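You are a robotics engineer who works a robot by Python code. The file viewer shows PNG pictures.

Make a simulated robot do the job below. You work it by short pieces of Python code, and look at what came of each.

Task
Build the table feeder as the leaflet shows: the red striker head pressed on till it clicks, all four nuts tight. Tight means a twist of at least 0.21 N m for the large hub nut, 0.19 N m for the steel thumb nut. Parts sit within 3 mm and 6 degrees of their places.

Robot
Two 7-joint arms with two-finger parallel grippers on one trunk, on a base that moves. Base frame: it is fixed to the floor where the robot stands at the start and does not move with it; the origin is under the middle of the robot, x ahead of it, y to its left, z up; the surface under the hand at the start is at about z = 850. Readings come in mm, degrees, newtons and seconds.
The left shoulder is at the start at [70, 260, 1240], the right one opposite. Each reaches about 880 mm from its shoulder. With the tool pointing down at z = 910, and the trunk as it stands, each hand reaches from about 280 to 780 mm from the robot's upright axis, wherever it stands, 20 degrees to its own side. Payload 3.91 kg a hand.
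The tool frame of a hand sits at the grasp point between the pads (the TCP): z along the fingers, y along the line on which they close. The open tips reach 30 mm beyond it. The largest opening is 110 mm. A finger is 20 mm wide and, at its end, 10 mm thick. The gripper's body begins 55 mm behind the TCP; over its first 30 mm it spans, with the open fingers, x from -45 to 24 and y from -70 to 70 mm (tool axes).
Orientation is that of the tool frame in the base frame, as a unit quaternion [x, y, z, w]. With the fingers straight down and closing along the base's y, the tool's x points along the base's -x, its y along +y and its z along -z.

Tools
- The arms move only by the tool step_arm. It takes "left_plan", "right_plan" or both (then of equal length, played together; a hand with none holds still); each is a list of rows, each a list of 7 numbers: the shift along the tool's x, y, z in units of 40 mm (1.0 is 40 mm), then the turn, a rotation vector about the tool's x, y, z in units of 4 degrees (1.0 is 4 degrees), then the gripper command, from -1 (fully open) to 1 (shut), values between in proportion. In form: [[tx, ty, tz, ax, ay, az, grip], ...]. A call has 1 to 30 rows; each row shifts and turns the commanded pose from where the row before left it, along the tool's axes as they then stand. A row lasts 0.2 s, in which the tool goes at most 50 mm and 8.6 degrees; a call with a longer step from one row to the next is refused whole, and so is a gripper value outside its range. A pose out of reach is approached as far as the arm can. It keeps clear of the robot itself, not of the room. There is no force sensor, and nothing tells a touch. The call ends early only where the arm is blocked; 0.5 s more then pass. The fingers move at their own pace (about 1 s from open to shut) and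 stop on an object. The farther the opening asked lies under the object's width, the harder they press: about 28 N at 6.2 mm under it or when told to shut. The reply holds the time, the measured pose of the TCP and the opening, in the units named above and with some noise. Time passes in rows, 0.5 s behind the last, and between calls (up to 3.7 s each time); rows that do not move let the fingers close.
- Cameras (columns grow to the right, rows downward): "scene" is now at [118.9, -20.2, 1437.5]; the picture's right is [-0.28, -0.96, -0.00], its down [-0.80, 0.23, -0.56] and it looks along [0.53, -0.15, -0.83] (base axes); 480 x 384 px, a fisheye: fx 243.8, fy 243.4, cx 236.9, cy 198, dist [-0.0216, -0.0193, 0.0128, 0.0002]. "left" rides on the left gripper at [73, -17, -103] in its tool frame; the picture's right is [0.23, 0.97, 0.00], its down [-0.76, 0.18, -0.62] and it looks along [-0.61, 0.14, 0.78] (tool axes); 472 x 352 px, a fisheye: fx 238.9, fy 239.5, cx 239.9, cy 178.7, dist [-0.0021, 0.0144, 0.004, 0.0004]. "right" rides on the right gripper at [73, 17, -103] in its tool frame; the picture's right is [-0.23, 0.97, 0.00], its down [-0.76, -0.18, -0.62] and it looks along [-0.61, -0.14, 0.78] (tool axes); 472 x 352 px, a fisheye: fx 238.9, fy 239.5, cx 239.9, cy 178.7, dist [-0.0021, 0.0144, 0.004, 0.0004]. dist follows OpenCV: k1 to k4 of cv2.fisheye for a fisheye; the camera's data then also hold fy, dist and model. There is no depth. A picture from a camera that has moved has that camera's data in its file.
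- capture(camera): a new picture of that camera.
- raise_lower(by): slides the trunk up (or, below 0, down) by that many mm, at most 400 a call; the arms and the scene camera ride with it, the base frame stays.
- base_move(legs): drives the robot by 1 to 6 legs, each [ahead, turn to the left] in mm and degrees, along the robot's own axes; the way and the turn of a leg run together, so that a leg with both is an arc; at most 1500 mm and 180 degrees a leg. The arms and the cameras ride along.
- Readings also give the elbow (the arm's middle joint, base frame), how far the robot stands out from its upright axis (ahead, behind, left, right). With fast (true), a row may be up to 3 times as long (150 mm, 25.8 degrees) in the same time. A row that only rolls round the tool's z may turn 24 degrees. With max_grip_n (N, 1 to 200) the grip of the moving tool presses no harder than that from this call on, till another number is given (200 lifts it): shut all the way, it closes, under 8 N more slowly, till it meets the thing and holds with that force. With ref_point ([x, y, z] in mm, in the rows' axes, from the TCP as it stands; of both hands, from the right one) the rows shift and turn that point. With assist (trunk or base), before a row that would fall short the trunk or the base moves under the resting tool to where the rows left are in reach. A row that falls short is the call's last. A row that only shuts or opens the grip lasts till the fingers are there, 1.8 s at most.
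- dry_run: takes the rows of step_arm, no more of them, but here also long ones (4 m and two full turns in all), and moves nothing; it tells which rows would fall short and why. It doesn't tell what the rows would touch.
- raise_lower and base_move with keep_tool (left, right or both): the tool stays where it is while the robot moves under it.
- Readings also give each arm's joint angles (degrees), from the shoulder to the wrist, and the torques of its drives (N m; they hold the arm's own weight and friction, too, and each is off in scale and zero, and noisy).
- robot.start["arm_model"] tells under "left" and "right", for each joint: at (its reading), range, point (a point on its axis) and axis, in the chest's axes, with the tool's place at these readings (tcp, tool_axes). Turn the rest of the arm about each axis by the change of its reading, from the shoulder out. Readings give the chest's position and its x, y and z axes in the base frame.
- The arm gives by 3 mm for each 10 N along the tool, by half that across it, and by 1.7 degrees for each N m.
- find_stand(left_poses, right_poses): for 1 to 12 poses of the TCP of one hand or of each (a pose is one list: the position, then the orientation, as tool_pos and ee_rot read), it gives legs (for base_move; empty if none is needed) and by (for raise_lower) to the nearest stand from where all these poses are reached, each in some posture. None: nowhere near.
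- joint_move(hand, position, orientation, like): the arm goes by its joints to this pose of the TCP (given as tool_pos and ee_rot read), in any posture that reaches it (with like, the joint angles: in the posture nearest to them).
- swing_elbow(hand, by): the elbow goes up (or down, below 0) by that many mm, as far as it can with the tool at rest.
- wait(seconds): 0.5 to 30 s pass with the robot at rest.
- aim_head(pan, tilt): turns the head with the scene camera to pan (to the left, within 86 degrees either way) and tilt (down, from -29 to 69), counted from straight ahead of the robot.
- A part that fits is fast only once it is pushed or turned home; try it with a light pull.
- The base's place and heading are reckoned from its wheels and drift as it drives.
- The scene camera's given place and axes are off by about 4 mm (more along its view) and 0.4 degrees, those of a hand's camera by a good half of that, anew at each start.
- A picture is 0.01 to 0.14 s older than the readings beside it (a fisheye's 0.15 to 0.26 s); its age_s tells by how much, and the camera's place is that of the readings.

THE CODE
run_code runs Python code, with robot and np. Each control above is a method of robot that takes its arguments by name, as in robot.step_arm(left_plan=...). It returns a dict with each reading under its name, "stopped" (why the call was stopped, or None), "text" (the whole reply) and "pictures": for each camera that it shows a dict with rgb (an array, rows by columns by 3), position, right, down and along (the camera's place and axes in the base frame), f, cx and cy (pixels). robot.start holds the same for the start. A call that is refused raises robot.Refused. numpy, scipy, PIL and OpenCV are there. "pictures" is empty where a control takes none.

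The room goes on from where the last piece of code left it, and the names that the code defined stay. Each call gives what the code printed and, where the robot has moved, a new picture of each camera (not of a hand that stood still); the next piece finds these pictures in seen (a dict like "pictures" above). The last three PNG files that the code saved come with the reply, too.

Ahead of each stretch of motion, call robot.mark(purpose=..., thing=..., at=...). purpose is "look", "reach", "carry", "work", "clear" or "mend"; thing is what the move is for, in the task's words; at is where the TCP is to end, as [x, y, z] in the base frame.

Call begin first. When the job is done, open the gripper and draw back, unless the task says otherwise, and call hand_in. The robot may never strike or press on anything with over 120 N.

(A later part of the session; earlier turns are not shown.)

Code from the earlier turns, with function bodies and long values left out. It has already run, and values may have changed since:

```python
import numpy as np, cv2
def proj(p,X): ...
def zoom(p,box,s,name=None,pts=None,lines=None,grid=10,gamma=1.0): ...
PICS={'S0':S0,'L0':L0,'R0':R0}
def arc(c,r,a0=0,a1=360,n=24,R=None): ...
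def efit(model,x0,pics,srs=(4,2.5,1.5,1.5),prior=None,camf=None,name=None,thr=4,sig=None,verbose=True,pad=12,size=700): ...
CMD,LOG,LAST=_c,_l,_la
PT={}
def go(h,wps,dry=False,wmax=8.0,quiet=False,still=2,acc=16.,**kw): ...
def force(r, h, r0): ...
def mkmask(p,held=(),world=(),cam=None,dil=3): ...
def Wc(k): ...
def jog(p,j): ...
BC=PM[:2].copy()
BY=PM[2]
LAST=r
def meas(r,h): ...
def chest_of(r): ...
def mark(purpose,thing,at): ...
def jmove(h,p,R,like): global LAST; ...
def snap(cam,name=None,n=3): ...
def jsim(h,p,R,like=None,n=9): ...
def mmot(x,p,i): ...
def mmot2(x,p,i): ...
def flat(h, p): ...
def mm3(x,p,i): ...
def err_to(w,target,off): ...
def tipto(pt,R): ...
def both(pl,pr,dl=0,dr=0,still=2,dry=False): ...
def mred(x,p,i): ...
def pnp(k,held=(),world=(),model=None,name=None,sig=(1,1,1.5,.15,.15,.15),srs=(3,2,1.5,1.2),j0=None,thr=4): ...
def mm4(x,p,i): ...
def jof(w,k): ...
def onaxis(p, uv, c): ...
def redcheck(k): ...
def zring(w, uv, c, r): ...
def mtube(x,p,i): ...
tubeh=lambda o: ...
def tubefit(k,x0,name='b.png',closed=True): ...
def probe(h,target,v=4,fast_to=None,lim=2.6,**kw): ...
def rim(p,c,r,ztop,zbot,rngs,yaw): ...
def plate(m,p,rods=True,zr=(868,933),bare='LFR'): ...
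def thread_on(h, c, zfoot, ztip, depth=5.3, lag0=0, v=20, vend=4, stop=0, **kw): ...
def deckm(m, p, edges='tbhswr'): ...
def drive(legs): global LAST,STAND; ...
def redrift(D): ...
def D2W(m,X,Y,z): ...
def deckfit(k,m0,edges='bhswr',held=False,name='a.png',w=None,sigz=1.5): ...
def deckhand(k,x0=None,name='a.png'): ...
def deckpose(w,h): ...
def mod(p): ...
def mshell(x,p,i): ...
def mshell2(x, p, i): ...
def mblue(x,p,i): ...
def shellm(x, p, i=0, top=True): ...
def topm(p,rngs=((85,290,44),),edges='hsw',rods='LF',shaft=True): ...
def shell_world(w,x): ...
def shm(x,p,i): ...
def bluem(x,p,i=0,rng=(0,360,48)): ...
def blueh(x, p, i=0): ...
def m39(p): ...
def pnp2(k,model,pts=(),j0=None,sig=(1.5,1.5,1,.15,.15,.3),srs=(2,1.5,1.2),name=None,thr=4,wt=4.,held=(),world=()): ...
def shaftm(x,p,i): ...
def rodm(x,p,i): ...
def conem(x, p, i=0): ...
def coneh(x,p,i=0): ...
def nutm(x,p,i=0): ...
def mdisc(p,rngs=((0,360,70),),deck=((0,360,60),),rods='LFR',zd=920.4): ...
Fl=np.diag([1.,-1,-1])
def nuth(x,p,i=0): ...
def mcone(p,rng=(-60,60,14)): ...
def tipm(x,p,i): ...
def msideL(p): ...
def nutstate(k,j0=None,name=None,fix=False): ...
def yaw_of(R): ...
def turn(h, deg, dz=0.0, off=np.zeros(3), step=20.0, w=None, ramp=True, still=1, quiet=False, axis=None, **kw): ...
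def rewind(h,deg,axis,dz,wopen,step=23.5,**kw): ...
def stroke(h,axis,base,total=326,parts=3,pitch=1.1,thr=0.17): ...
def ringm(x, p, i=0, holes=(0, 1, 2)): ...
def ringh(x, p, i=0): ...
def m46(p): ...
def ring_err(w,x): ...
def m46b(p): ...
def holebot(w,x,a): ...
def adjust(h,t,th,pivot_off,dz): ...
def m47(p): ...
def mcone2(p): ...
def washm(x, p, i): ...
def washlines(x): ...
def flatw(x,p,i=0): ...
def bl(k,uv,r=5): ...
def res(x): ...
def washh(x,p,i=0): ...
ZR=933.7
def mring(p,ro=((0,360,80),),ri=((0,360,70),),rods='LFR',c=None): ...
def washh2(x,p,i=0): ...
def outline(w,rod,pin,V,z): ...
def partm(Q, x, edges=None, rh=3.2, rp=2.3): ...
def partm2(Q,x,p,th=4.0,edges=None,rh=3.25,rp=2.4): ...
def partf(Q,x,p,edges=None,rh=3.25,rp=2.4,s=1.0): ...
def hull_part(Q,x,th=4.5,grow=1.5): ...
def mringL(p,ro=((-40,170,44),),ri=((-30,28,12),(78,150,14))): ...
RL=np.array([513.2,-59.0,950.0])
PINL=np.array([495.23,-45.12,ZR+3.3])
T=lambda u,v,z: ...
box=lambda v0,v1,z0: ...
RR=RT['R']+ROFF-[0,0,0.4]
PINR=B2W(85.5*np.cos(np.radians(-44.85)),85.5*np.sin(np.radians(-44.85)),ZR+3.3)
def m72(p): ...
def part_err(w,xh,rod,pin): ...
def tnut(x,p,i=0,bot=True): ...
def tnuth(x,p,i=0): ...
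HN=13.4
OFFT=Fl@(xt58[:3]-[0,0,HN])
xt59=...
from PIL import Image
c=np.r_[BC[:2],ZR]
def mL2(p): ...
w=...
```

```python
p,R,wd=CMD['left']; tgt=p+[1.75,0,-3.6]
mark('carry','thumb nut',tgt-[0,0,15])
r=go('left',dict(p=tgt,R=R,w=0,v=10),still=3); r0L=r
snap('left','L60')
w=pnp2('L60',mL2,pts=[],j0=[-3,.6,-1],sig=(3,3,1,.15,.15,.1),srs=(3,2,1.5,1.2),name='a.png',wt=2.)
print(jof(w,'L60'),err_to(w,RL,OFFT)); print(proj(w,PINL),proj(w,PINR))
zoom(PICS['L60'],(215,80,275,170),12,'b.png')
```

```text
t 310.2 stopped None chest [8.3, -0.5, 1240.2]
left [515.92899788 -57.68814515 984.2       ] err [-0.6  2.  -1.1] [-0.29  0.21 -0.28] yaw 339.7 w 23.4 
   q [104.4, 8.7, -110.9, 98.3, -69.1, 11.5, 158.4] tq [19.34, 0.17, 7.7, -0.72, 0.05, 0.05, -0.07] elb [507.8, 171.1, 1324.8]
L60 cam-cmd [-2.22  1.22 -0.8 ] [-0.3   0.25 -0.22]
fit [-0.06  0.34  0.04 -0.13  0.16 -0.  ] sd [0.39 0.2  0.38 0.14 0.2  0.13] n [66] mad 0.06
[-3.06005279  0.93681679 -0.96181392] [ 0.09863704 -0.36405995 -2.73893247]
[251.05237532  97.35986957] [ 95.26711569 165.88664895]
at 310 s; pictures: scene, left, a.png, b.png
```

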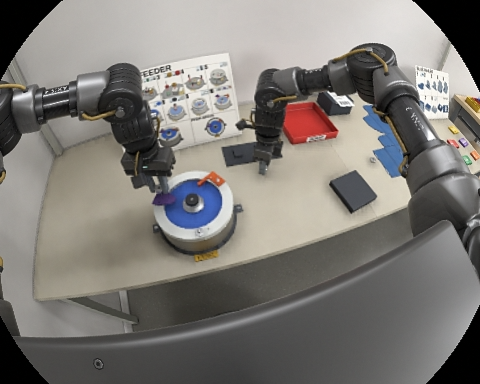

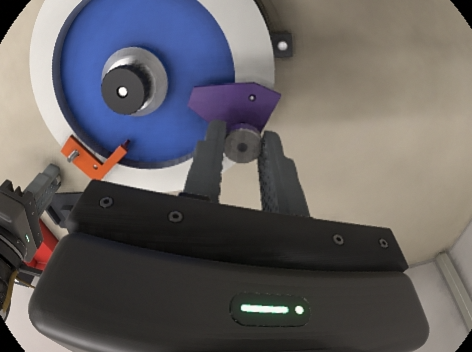

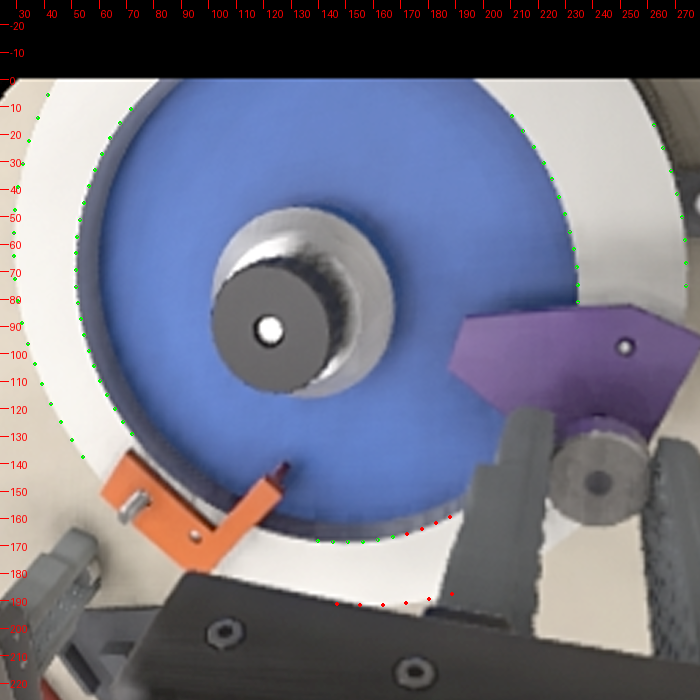

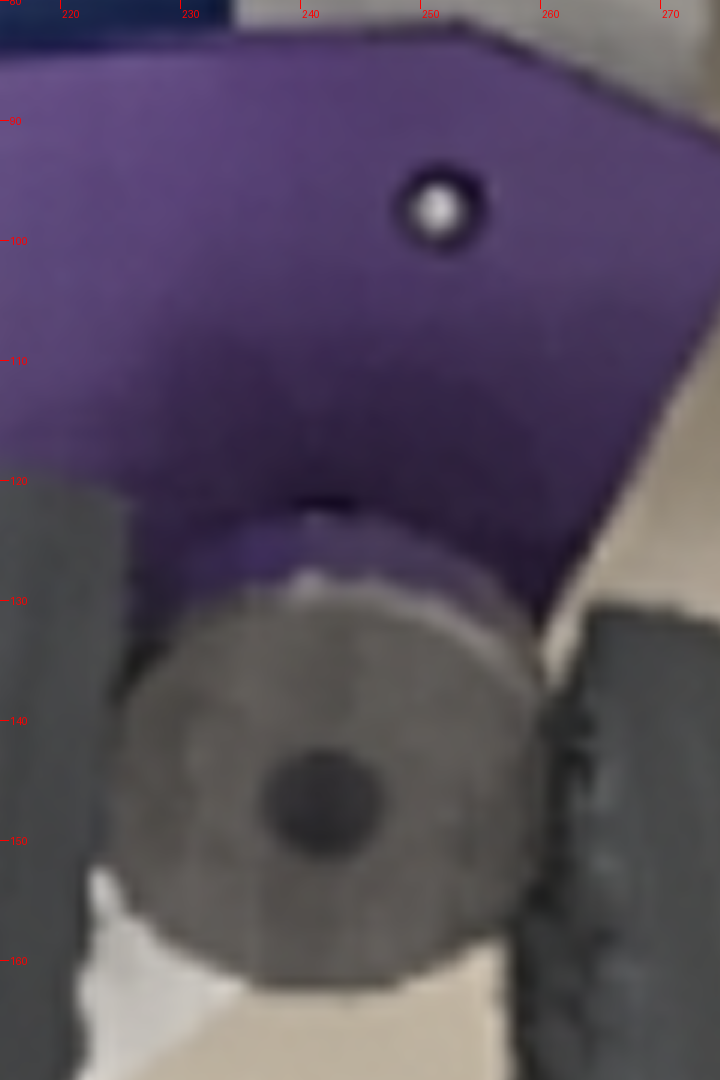

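```python
p,R,wd=CMD['left']; tgt=p+[0.05,-0.3,-7.5]
r=go('left',dict(p=tgt,R=R,w=0,v=8),still=2); print(force(r,'left',r0L))
snap('left','L61')
w=pnp2('L61',mL2,pts=[],j0=[-3,.8,-1],sig=(3,3,1,.15,.15,.1),srs=(3,2,1.5,1.2),wt=2.)
print(jof(w,'L61'),err_to(w,RL,OFFT))
zoom(PICS['L61'],(215,80,275,170),10,'b.png')
```

```text
t 311.1 stopped None chest [9.6, -0.3, 1241.8]
left [514.72706678 -56.69046704 977.        ] err [-1.9  3.3 -0.8] [-0.26  0.32 -0.28] yaw 339.7 w 23.4 
   q [103.5, 8.5, -111.2, 98.0, -68.9, 10.8, 158.2] tq [19.84, 0.98, 8.05, -1.3, 0.38, -0.4, -0.04] elb [507.8, 169.1, 1317.9]
[-2.1  0.7 -0.2]
L61 cam-cmd [-2.32  3.09 -1.34] [-0.24  0.34 -0.17]
fit [-0.62  0.68 -0.57 -0.03  0.3  -0.  ] sd [0.42 0.18 0.37 0.12 0.24 0.13] n [64] mad 0.08
[-3.62150088  1.47656823 -1.57343884] [ 0.68778062 -0.66124438  5.37139601]
at 311 s; pictures: scene, left, b.png
```

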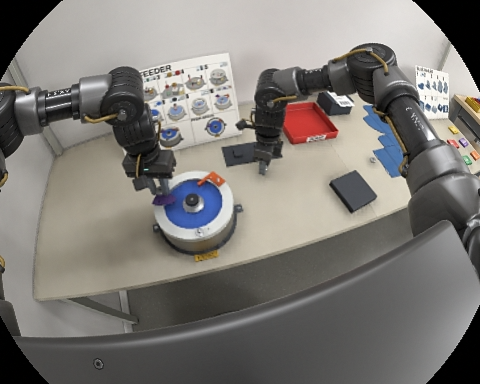

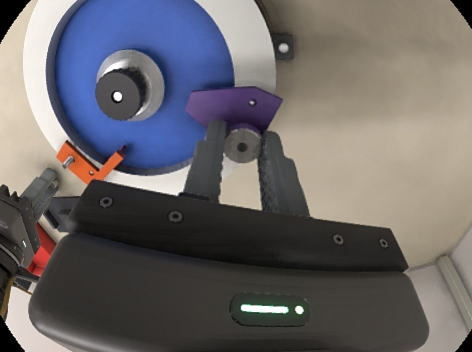

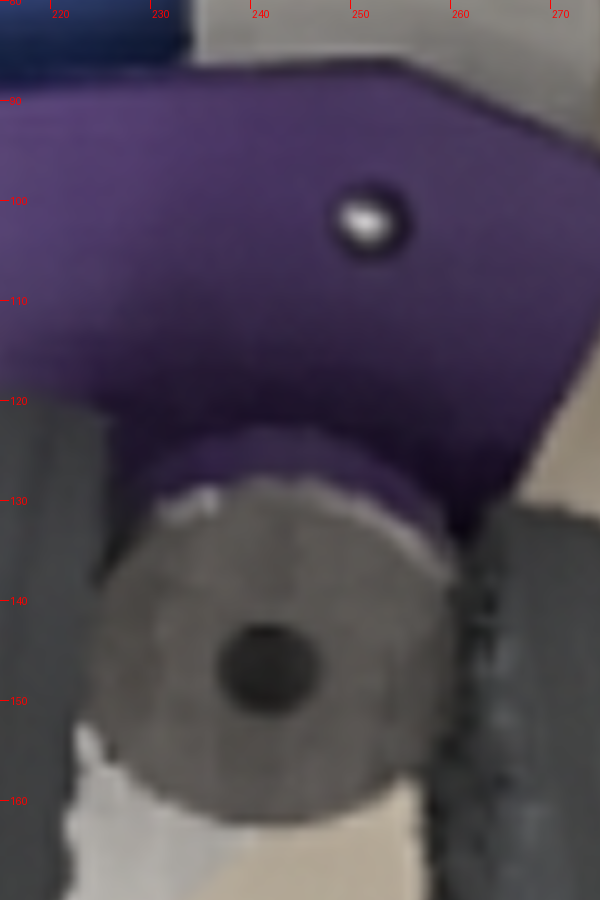

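```python
p,R,wd=CMD['left']; tgt=p+[0.5,-0.5,-4.5]
r=go('left',dict(p=tgt,R=R,w=0,v=6),still=2); print(force(r,'left',r0L))
snap('left','L62')
w=pnp2('L62',mL2,pts=[],j0=[-3,.8,-1],sig=(3,3,1,.15,.15,.1),srs=(3,2,1.5,1.2),wt=2.)
print(jof(w,'L62'),err_to(w,RL,OFFT))
zoom(PICS['L62'],(215,80,275,170),8,'b.png')
```

```text
t 311.8 stopped None chest [9.0, -0.0, 1240.8]
left [514.33016088 -58.29123738 975.1       ] err [-2.8  2.2  1.8] [-0.12  0.4  -0.28] yaw 339.7 w 23.4 
   q [103.2, 8.5, -111.3, 97.7, -68.8, 10.8, 158.0] tq [19.0, 0.93, 7.13, -2.8, 0.82, -1.11, -0.14] elb [509.0, 165.6, 1318.2]
[-6.6  3.5  5.1]
L62 cam-cmd [-4.36  3.46  1.3 ] [-0.21  0.38 -0.33]
fit [-1.34  1.33  2.2  -0.1   0.28 -0.  ] sd [0.41 0.18 0.39 0.13 0.24 0.13] n [64] mad 0.09
[-4.33740026  2.12615618  1.19505128] [ 0.89442485 -0.77079231  7.10319694]
at 312 s; pictures: scene, b.png
```

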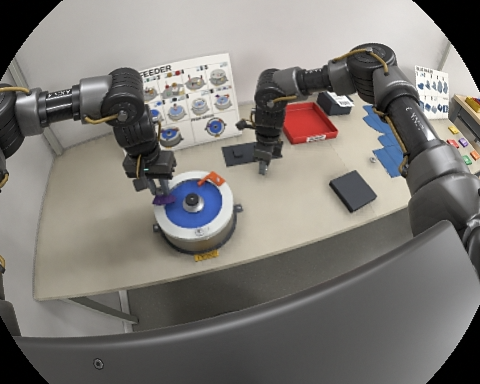

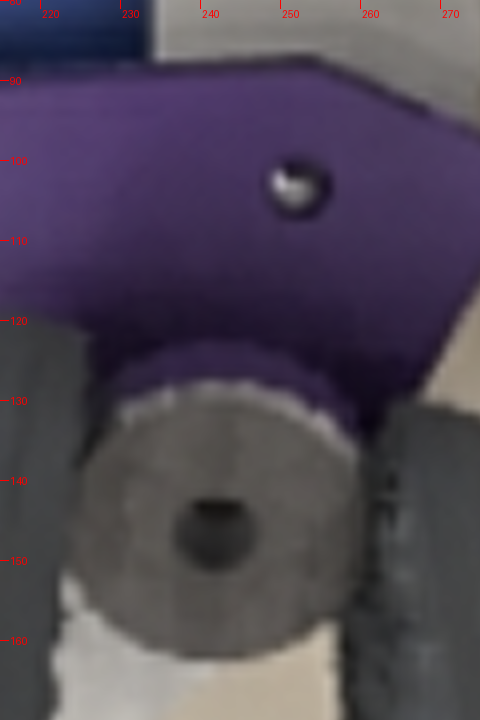

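```python
axL=np.array([515.7,-59.2]); p=CMD['left'][0]
mark('work','thumb nut',np.r_[axL,p[2]-4])
print(CMD['left'][0])
r=turn('left',7,dz=0.5,axis=axL,ramp=False,still=0,quiet=True)
for k in range(3):
    r=turn('left',104,dz=-0.23,axis=axL,still=0,step=22); print(force(r,'left',r0L),r['left_joint angles'])
snap('left','L63')
```

```text
[517.11911365 -60.45421982 973.34379683]
t 314.2 None yaw 229.0 lag -0.43 err [-2.3  2.3  2.3] w 23.4 j7 52.0 tq [19.13, 1.55, 5.59, -2.69, 0.45, -0.79, -0.12]
[-6.7  0.6  4.8] [111.4, 4.3, -125.0, 99.9, -54.0, 16.1, 52.0]
t 315.7 None yaw 125.0 lag -0.47 err [-2.   2.5  0. ] w 23.4 j7 -51.0 tq [18.68, 1.27, 5.27, -2.42, 0.43, -0.43, -0.13]
[-5.9  0.1  5.4] [112.9, 3.4, -127.6, 100.3, -51.0, 16.9, -51.0]
t 317.5 None yaw 21.0 lag -0.3 err [-1.7  2.5  0.8] w 23.4 j7 -153.4 tq [19.68, 1.63, 5.34, -3.19, 0.21, -0.83, -0.14]
[-7.6  0.3  4.1] [114.8, 1.9, -131.1, 100.6, -46.8, 18.1, -153.4]
L63 cam-cmd [-2.49  1.64  1.21] [ 0.24  0.28 -0.38]
at 317 s; pictures: scene, left
```

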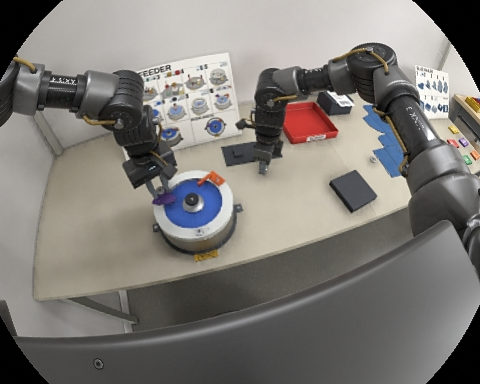

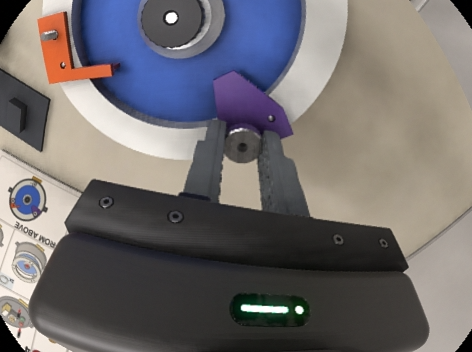

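```python
def autoring(k,j0,ex=((28,82),(288,335)),name=None,pts=(),sig=(3,3,1.5,.15,.15,.1)):
    w0=jog(Wc(k),np.r_[j0,0,0,0]); c=np.r_[BC[:2],ZR]; m=mkmask(w0,cam=w0); segs=[]
    for rr in (99.43,73.46):
        for a in range(0,360,10):
            if any(lo<=a+5<=hi for lo,hi in ex): continue
            P,T=arc(c,rr,BY+a+1.5,BY+a+8.5,3); uv=np.array([proj(w0,X) for X in P])
            if (uv[:,0]<8).any() or (uv[:,0]>463).any() or (uv[:,1]<4).any() or (uv[:,1]>200).any(): continue
            if rr>90 and ((w0['position']-P[1])*(P[1]-c)).sum()>0: continue
            segs.append((P,T))
    return pnp2(k,lambda p:segs,pts=pts,j0=j0,sig=sig,srs=(3,2,1.5,1.2),name=name,wt=2.)
w=autoring('L63',[-3,1,1],name='a.png'); print(jof(w,'L63'),err_to(w,RL,OFFT))
x=efit(tnuth,xt59,[flat('left',PICS['L63'])],sig=(1,.3,.05,.5,.5,.02,.1,1),srs=(2,1.5),name='b.png')
```

```text
fit [ 0.27 -0.26 -1.22  0.2   0.11  0.  ] sd [0.32 0.29 0.32 0.2  0.2  0.13] n [59] mad 0.06
[-2.7254953   0.73945813 -0.21918974] [ 0.63039466 -0.55437802  8.70858063]
fit [  0.26   0.06 -18.24   0.06   0.1   11.64   3.15   3.11] sd [0.1  0.09 0.07 0.63 0.59 0.03 0.07 0.31] n [36] mad 0.10
at 317 s; pictures: a.png, b.png
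```

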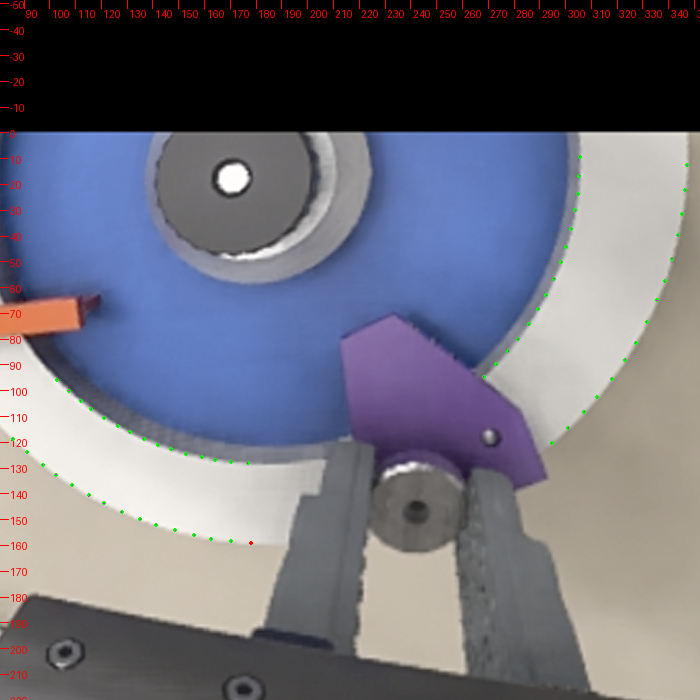

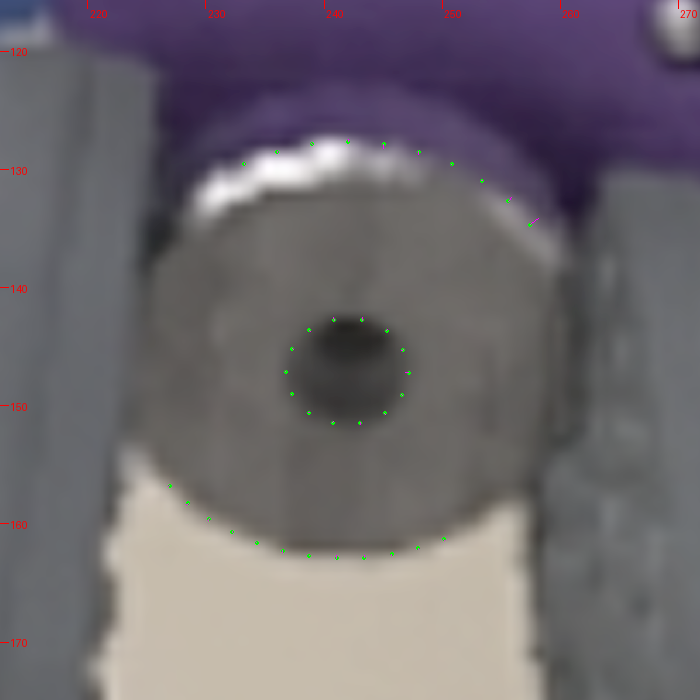

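```python
axL=np.array([515.0,-59.0])
r=rewind('left',320,axL,1.5,31); r1L=r; print(force(r,'left',r0L))
r,tight=stroke('left',axL,-0.11,total=326,parts=3,pitch=1.2); print(tight,force(r,'left',r1L))
snap('left','L64')
w=autoring('L64',[-2,1,-1]); x=efit(tnuth,xt59,[flat('left',PICS['L64'])],sig=(.3,.3,1.5,.5,.5,.02,.1,1),srs=(3,2,1.5),name='b.png')
print(jof(w,'L64'),err_to(w,RL,Fl@(x[:3]-[0,0,HN])))
```

```text
regrip t 322.3 w 23.0 j7 159.5 err [-0.9  2.2 -0.2] tq [18.97, -0.7, 7.47, -1.41, 0.25, -0.09, -0.15]
[-1.3  2.2  2.3]
t 324.0 None yaw 232.3 lag -0.14 err [-0.7  2.2 -0.2] w 23.0 j7 54.9 tq [19.1, 0.95, 6.65, -1.81, 0.2, -0.3, -0.03]
t 325.5 None yaw 123.7 lag -0.28 err [-1.1  1.7 -1.6] w 23.0 j7 -51.9 tq [19.22, 1.83, 5.98, -1.82, 0.29, -0.07, -0.08]
t 327.2 None yaw 15.0 lag 0.08 err [-1.3  1.8 -1.6] w 23.0 j7 -158.5 tq [19.33, 1.32, 5.92, -2.23, 0.2, -0.2, -0.16]
False [-3.4 -2.3  0.5]
L64 cam-cmd [-1.96  1.45  0.51] [0.11 0.05 0.09]
fit [ 0.36 -1.26 -0.09  0.01  0.24  0.  ] sd [0.4  0.24 0.32 0.14 0.23 0.13] n [58] mad 0.07
fit [  0.21   0.2  -17.81   0.18  -0.28  11.63   3.19   2.75] sd [0.36 0.12 0.59 0.67 0.69 0.03 0.07 0.34] n [36] mad 0.12
[-1.63865332 -0.26318895 -1.09144199] [0.17628004 0.46027103 8.73789388]
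at 327 s; pictures: scene, left, b.png
```

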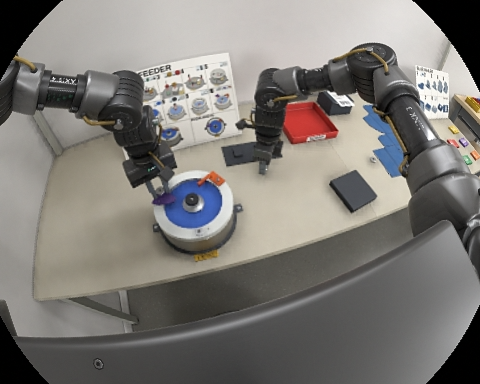

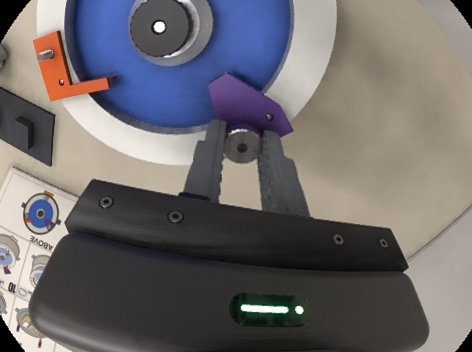

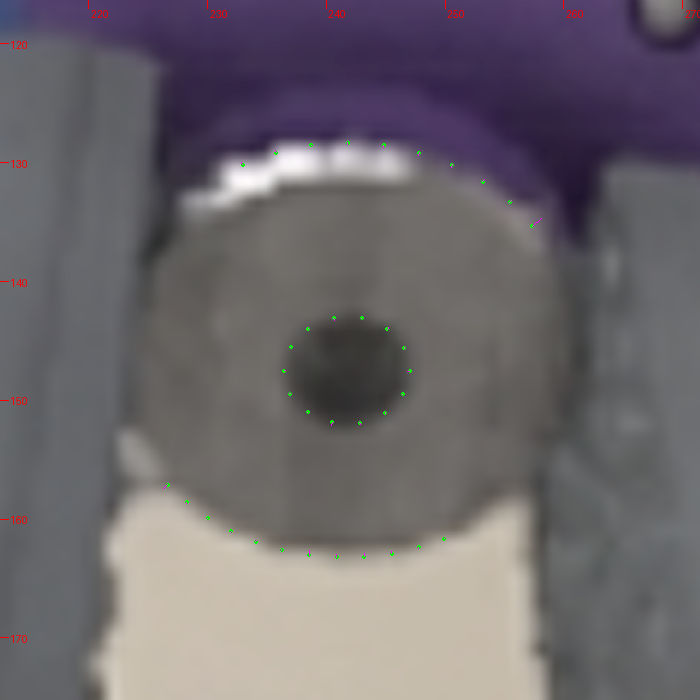

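```python
def chk(h,k,target,j0,x0,name='b.png',ex=((28,82),(288,335))):
    snap(h,k); w=autoring(k,j0,ex=ex); x=efit(tnuth,x0,[flat(h,PICS[k])],sig=(.3,.3,1.5,.5,.5,.02,.1,1),srs=(3,2,1.5),name=name)
    print(jof(w,k).round(2),err_to(w,target,Fl@(x[:3]-[0,0,HN])).round(2)); return w,x
for i in range(2):
    r=rewind('left',326,axL,0.,31); r1L=r
    r,tight=stroke('left',axL,-0.11,total=326,parts=3,pitch=0.9); print(tight,force(r,'left',r1L))
    if tight: break
w,x=chk('left','L65',RL,[-2,0,-1],xt59)
```

```text
regrip t 332.1 w 22.9 j7 159.5 err [-1.4  3.  -1.7] tq [19.32, 0.55, 7.37, -0.72, 0.22, 0.03, -0.14]
t 333.7 None yaw 232.3 lag -0.04 err [-0.4  2.9 -1. ] w 22.4 j7 55.0 tq [19.72, 0.45, 7.91, -1.46, 0.88, 0.12, -0.22]
t 335.3 None yaw 123.7 lag -0.22 err [-0.8  3.1 -0.7] w 22.7 j7 -51.8 tq [18.94, 0.73, 5.91, -1.73, 0.35, -0.03, -0.04]
t 336.9 None yaw 15.0 lag 0.08 err [-0.7  3.1 -1.3] w 22.6 j7 -158.7 tq [18.58, 2.04, 5.65, -2.47, 0.19, -0.03, -0.07]
False [-5.2 -0.2  4.3]
regrip t 342.1 w 21.8 j7 159.6 err [-0.9  1.7 -1.4] tq [19.02, 0.34, 7.28, -1.23, 0.15, 0.05, -0.18]
t 343.7 None yaw 232.3 lag -0.25 err [-0.4  0.9 -0.2] w 21.8 j7 55.0 tq [18.7, 1.1, 6.17, -2.41, 0.11, 0.03, -0.19]
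t 345.3 None yaw 123.7 lag -0.12 err [-1.3  1.9 -1.1] w 21.8 j7 -51.7 tq [18.9, -0.11, 6.58, -1.47, 0.41, -0.07, -0.08]
t 346.9 None yaw 15.0 lag 0.08 err [-0.1  1.5 -1. ] w 22.1 j7 -158.5 tq [18.16, 0.67, 6.81, -1.97, 1.07, 0.04, -0.13]
False [-2.1  1.6  3.3]
L65 cam-cmd [-1.38  2.73 -0.45] [ 0.08  0.19 -0.05]
fit [ 1.82 -1.24 -0.62  0.07  0.25  0.  ] sd [0.39 0.25 0.33 0.14 0.24 0.13] n [57] mad 0.07
fit [  0.52   0.19 -17.93  -0.02   0.4   11.64   3.24   2.94] sd [0.46 0.15 0.75 0.64 0.78 0.03 0.08 0.41] n [34] mad 0.18
[-0.18 -1.24 -1.62] [-0.96  1.4  11.01]
at 347 s; pictures: scene, b.png
```

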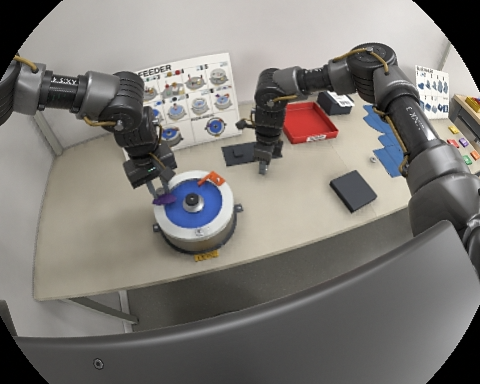

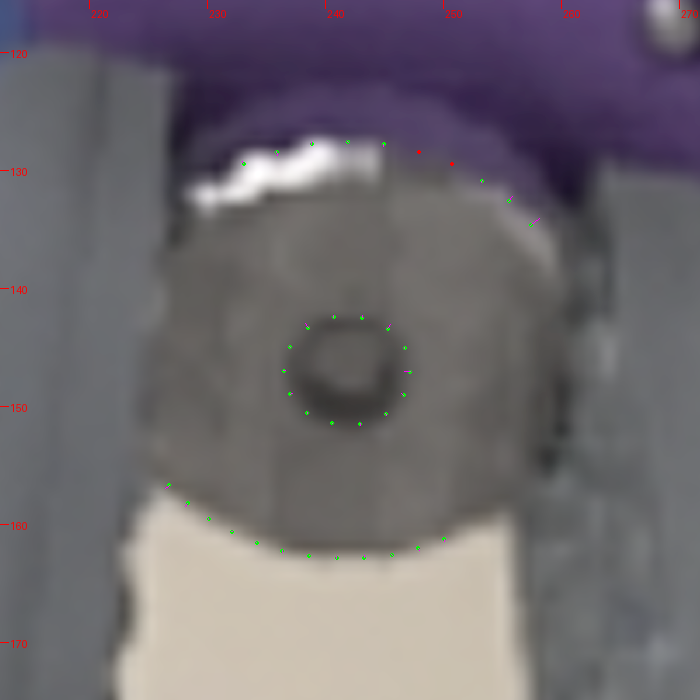

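```python
def u8(k): return np.clip(PICS[k]['rgb'],0,255).astype(np.uint8)
a=np.concatenate([u8('L64')[:240,:400],u8('L65')[:240,:400]],0); Image.fromarray(a).resize((1200,1440),Image.BICUBIC).save('a.png')
zoom(PICS['L65'],(200,60,310,175),8,'b.png')
for k in('L63','L64','L65'): print(k,PICS[k]['cmd'][0],PICS[k]['read'][0],yaw_of(PICS[k]['read'][1]))
```

```text
L63 [515.7        -59.2        973.15379683] [514.02706809 -56.69182038 974.        ] 20.69835634170562
L64 [515.         -59.         973.56713016] [513.72803532 -57.19239945 972.        ] 15.082183938410125
L65 [515.         -59.         971.93713016] [514.92861308 -57.49007887 970.9       ] 15.082183938410125
at 347 s; pictures: a.png, b.png
```

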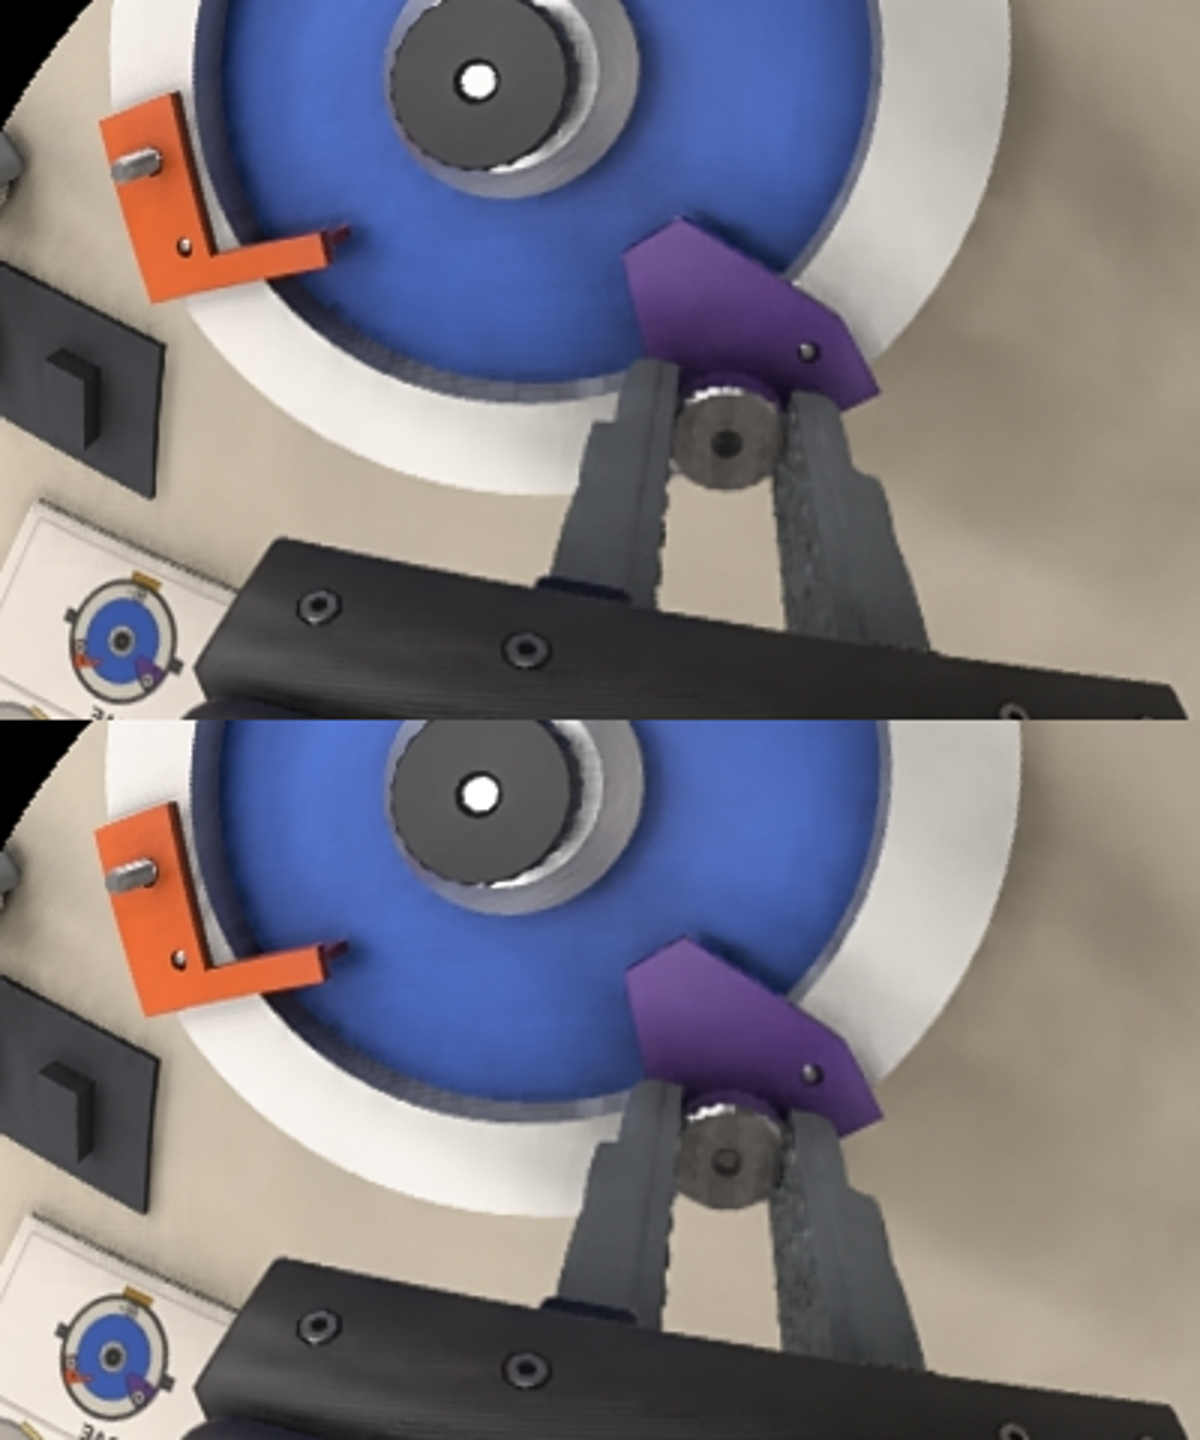

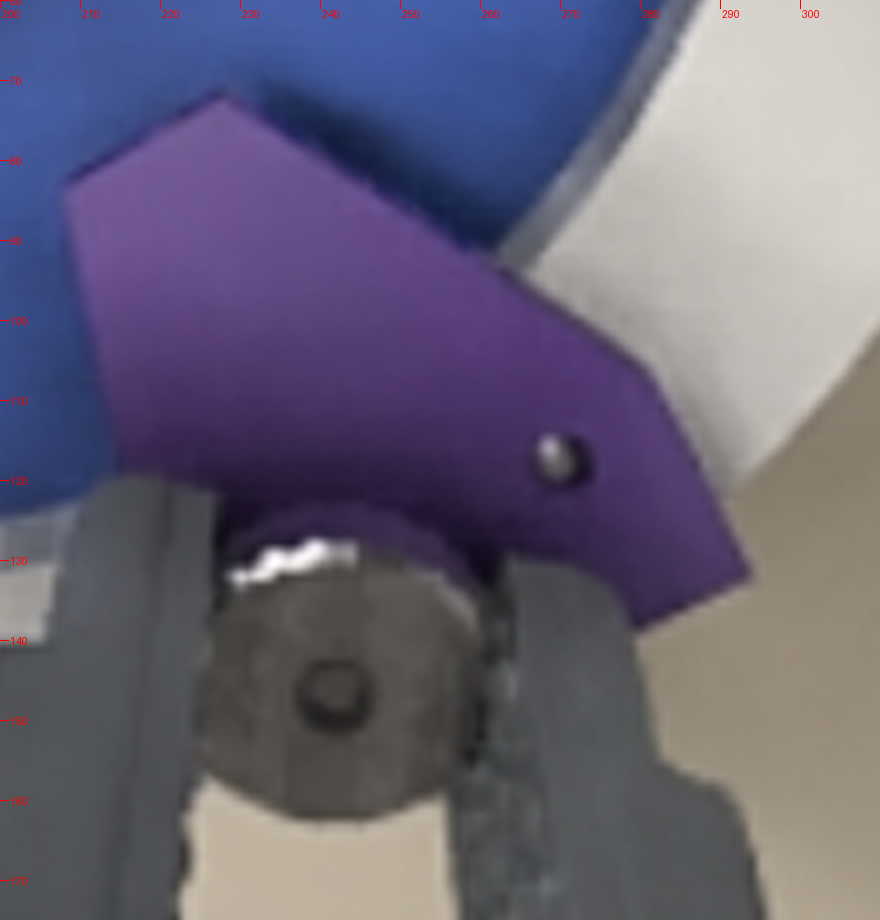

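```python
for i in range(2):
    r=rewind('left',326,axL,0.5 if i==0 else 0.,31); r1L=r
    r,tight=stroke('left',axL,-0.12,total=326,parts=4,pitch=0.9); print(tight,force(r,'left',r1L))
    if tight: break
w,x=chk('left','L66',RL,[-1,0,-1],xt59)
```

```text
regrip t 352.4 w 22.7 j7 159.8 err [-1.1  1.3 -1.1] tq [19.58, 0.66, 7.91, -1.01, -0.01, -0.12, -0.18]
t 353.8 None yaw 259.5 lag 0.07 err [ 0.3  2.1 -1.4] w 22.7 j7 81.2 tq [18.96, 0.12, 6.73, -1.87, 0.13, 0.14, -0.09]
t 355.1 None yaw 178.0 lag 0.06 err [-0.2  2.2 -1.2] w 22.0 j7 2.6 tq [19.87, 0.94, 6.3, -2.9, 0.49, -0.53, -0.26]
t 356.5 None yaw 96.5 lag 0.05 err [-0.6  1.4 -0.8] w 22.1 j7 -78.3 tq [19.37, 1.87, 5.73, -2.02, 0.02, -0.1, -0.21]
t 357.9 None yaw 15.0 lag 0.2 err [-2.   2.6 -0.9] w 22.9 j7 -158.6 tq [19.16, 1.36, 5.26, -2.4, 0.17, 0.09, -0.1]
False [-4.5 -1.   4.2]
regrip t 362.8 w 23.4 j7 159.4 err [-1.5  2.5 -1.2] tq [19.05, 0.75, 7.57, -1.08, 0.07, -0.07, -0.12]
t 364.2 None yaw 259.5 lag 0.23 err [-0.3  0.1 -1.4] w 22.9 j7 81.5 tq [19.99, 0.79, 6.48, -1.47, 0.1, -0.07, -0.26]
t 365.6 None yaw 178.0 lag 0.53 err [-0.1  0.2 -1.2] w 22.6 j7 3.1 tq [19.02, 0.64, 6.32, -1.34, 0.35, 0.28, -0.46]
True [-0.9 -0.6  1.3]
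L66 cam-cmd [-1.62  1.53 -2.59] [-0.02  0.17  0.52]
fit [ 1.17  0.45 -0.37  0.01 -0.01  0.  ] sd [4.33 1.88 1.91 0.2  0.2  0.13] n [2] mad 0.06
fit [  0.49   0.23 -15.4   -0.25   0.53  11.64   3.22   9.27] sd [0.47 0.15 0.76 0.71 0.93 0.03 0.07 0.43] n [36] mad 0.16
[ 0.17  0.45 -1.37] [-2.51 -0.54  8.95]
at 366 s; pictures: scene, left, b.png
```

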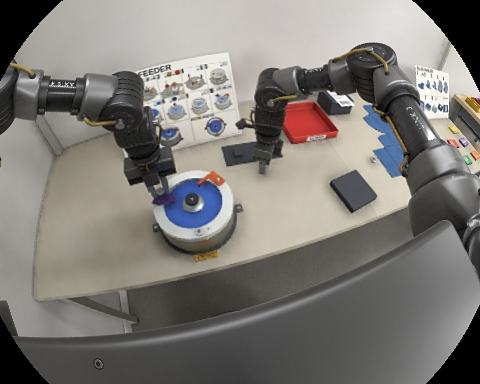

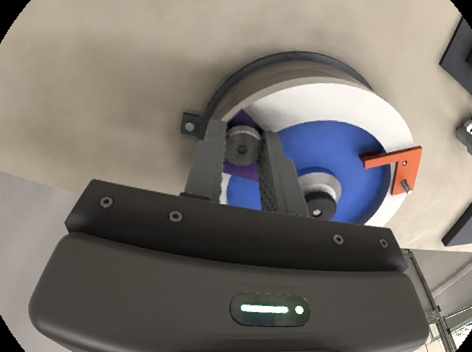

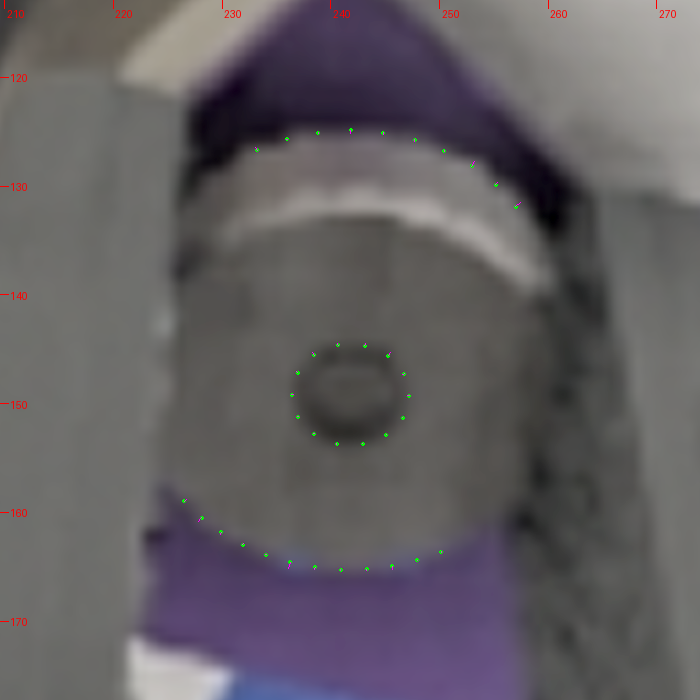

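```python
x=efit(tnuth,[-.5,.2,-17.8,0,0,11.64,3.2,9.2],[flat('left',PICS['L66'])],sig=(3,.5,5,.5,.5,.02,.1,.2),srs=(3,2,1.5),name='b.png')
def tq(h,n=8):
    v=[]
    for i in range(n):
        r=robot.capture(camera='scene')
        if h+'_joint torques' in r: v.append(r[h+'_joint torques'])
    return np.array(v)
v=tq('left'); print(v, v.mean(0) if len(v) else None)
```

```text
fit [  1.     0.36 -14.57  -0.22   0.33  11.64   3.22   9.08] sd [0.56 0.17 0.92 0.69 0.72 0.03 0.07 0.3 ] n [36] mad 0.15
[] None
at 366 s; pictures: b.png
```

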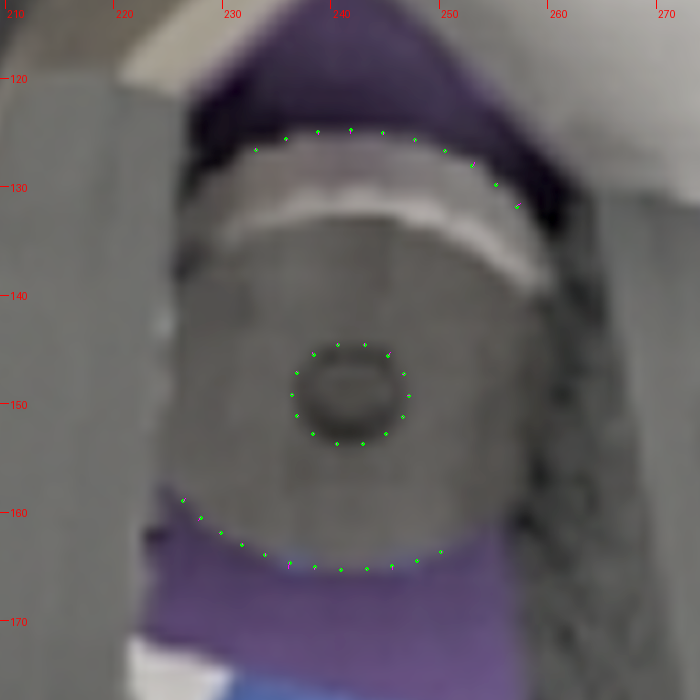

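```python
w0=jog(Wc('L66'),np.r_[-1.5,0,-1.5,0,0,0]); c=np.r_[BC[:2],ZR]
for a in range(0,360,20):
    print(a,[proj(w0,c+r*np.array([np.cos(np.radians(BY+a)),np.sin(np.radians(BY+a)),0])).round(0) for r in (99.43,73.46)])
m=mkmask(w0,cam=w0); im=u8('L66').copy(); im[m>0]=(im[m>0]*0.6+np.array([100,0,0])).astype(np.uint8)
Image.fromarray(im).resize((1416,1056),Image.BICUBIC).save('a.png'); print(proj(w0,PINR),proj(w0,RR),proj(w0,RL))
```

```text
0 [array([369.,  84.]), array([355., 118.])]
20 [array([321.,  77.]), array([321., 114.])]
40 [array([268.,  91.]), array([285., 124.])]
60 [array([225., 122.]), array([254., 144.])]
80 [array([202., 159.]), array([235., 170.])]
100 [array([197., 194.]), array([229., 195.])]
120 [array([208., 222.]), array([234., 216.])]
140 [array([227., 242.]), array([248., 232.])]
160 [array([252., 254.]), array([266., 242.])]
180 [array([280., 260.]), array([288., 247.])]
200 [array([310., 259.]), array([311., 246.])]
220 [array([339., 251.]), array([334., 240.])]
240 [array([366., 238.]), array([356., 229.])]
260 [array([389., 219.]), array([374., 214.])]
280 [array([407., 195.]), array([388., 196.])]
300 [array([418., 167.]), array([394., 174.])]
320 [array([417., 136.]), array([392., 152.])]
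340 [array([402., 107.]), array([379., 132.])]
[407.21024177 153.12008488] [414.75007472 182.70937182] [241.97778563 146.68693118]
at 366 s; pictures: a.png
```

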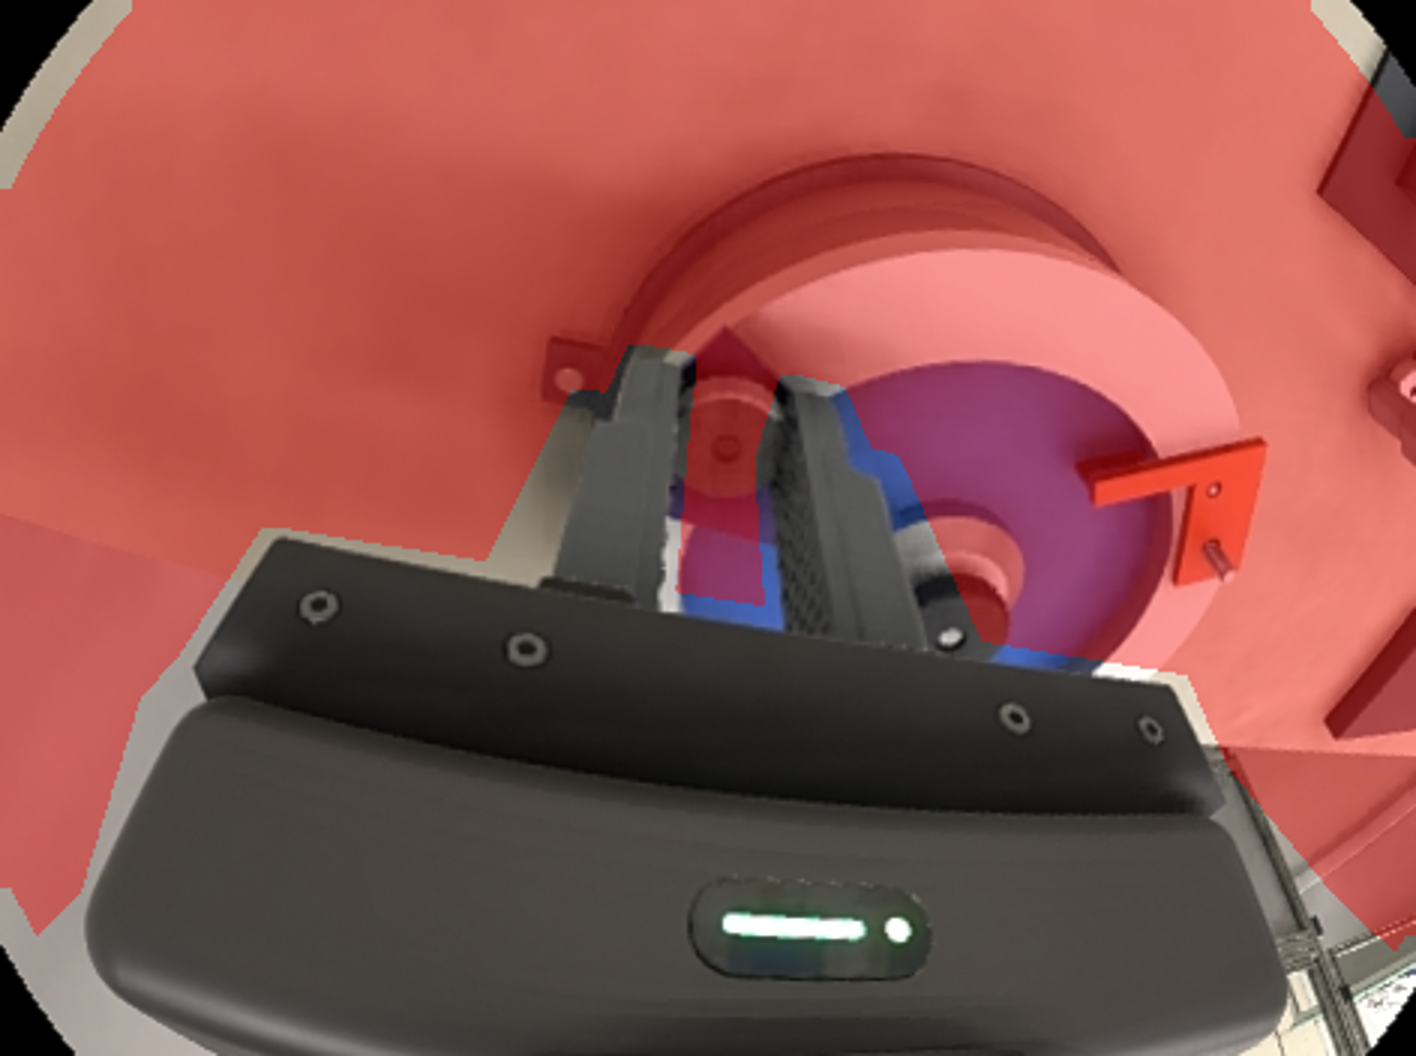

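```python
print(proj(w0,np.array([505.8,-371.5,863])), [k for k in PICS if PICS[k]['cam']=='scene'][-6:], list(PT.keys()))
snap('scene','S_t1'); snap('left','L67')
ks=[k for k in PICS if PICS[k]['cam']=='scene']; print([(k,PICS[k]['t']) for k in ks[-5:]])
zoom(PICS['S_t1'],(130,150,270,280),7,'a.png')
print(np.abs(PICS['L67']['rgb'].astype(float)-PICS['L66']['rgb']).mean())
p=PICS['L67']; print(p['position'],p['right'],p['down'],p['along']); print(w0['position'],w0['right'],w0['down'],w0['along'])
zoom(PICS['L67'],(170,30,472,260),4,'b.png')
```

```text
[475.50589609 116.95562581] ['S13', 'S14', 'S15', 'S16', 'S17', 'S18'] ['black', 'bluehub', 'boltL', 'boltR', 'brass', 'cone', 'deckA', 'deckB', 'deckC', 'leafBL', 'leafBR', 'matFL', 'matFR', 'matNL', 'matNR', 'nut1', 'nut2', 'nut3', 'orP', 'orR', 'puP', 'puR', 'ringA', 'ringB', 'sp2', 'tipF', 'tipL', 'tipR']
L67 cam-cmd [-1.62  1.53 -2.59] [-0.02  0.17  0.52]
[('S15', 239.0), ('S16', 273.3), ('S17', 293.4), ('S18', 305.8), ('S_t1', 365.6)]
5.939676826527992
[ 588.5  -60.7 1071.4] [-0.0541 -0.9985  0.0005] [-0.779   0.0425  0.6255] [-0.6247  0.0334 -0.7802]
[ 588.71659125  -61.94642819 1075.7862491 ] [-0.05648758 -0.99840322  0.00040963] [-0.77968191  0.04436905  0.62460188] [-0.6236227   0.03496287 -0.78094323]
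at 366 s; pictures: a.png, b.png
```

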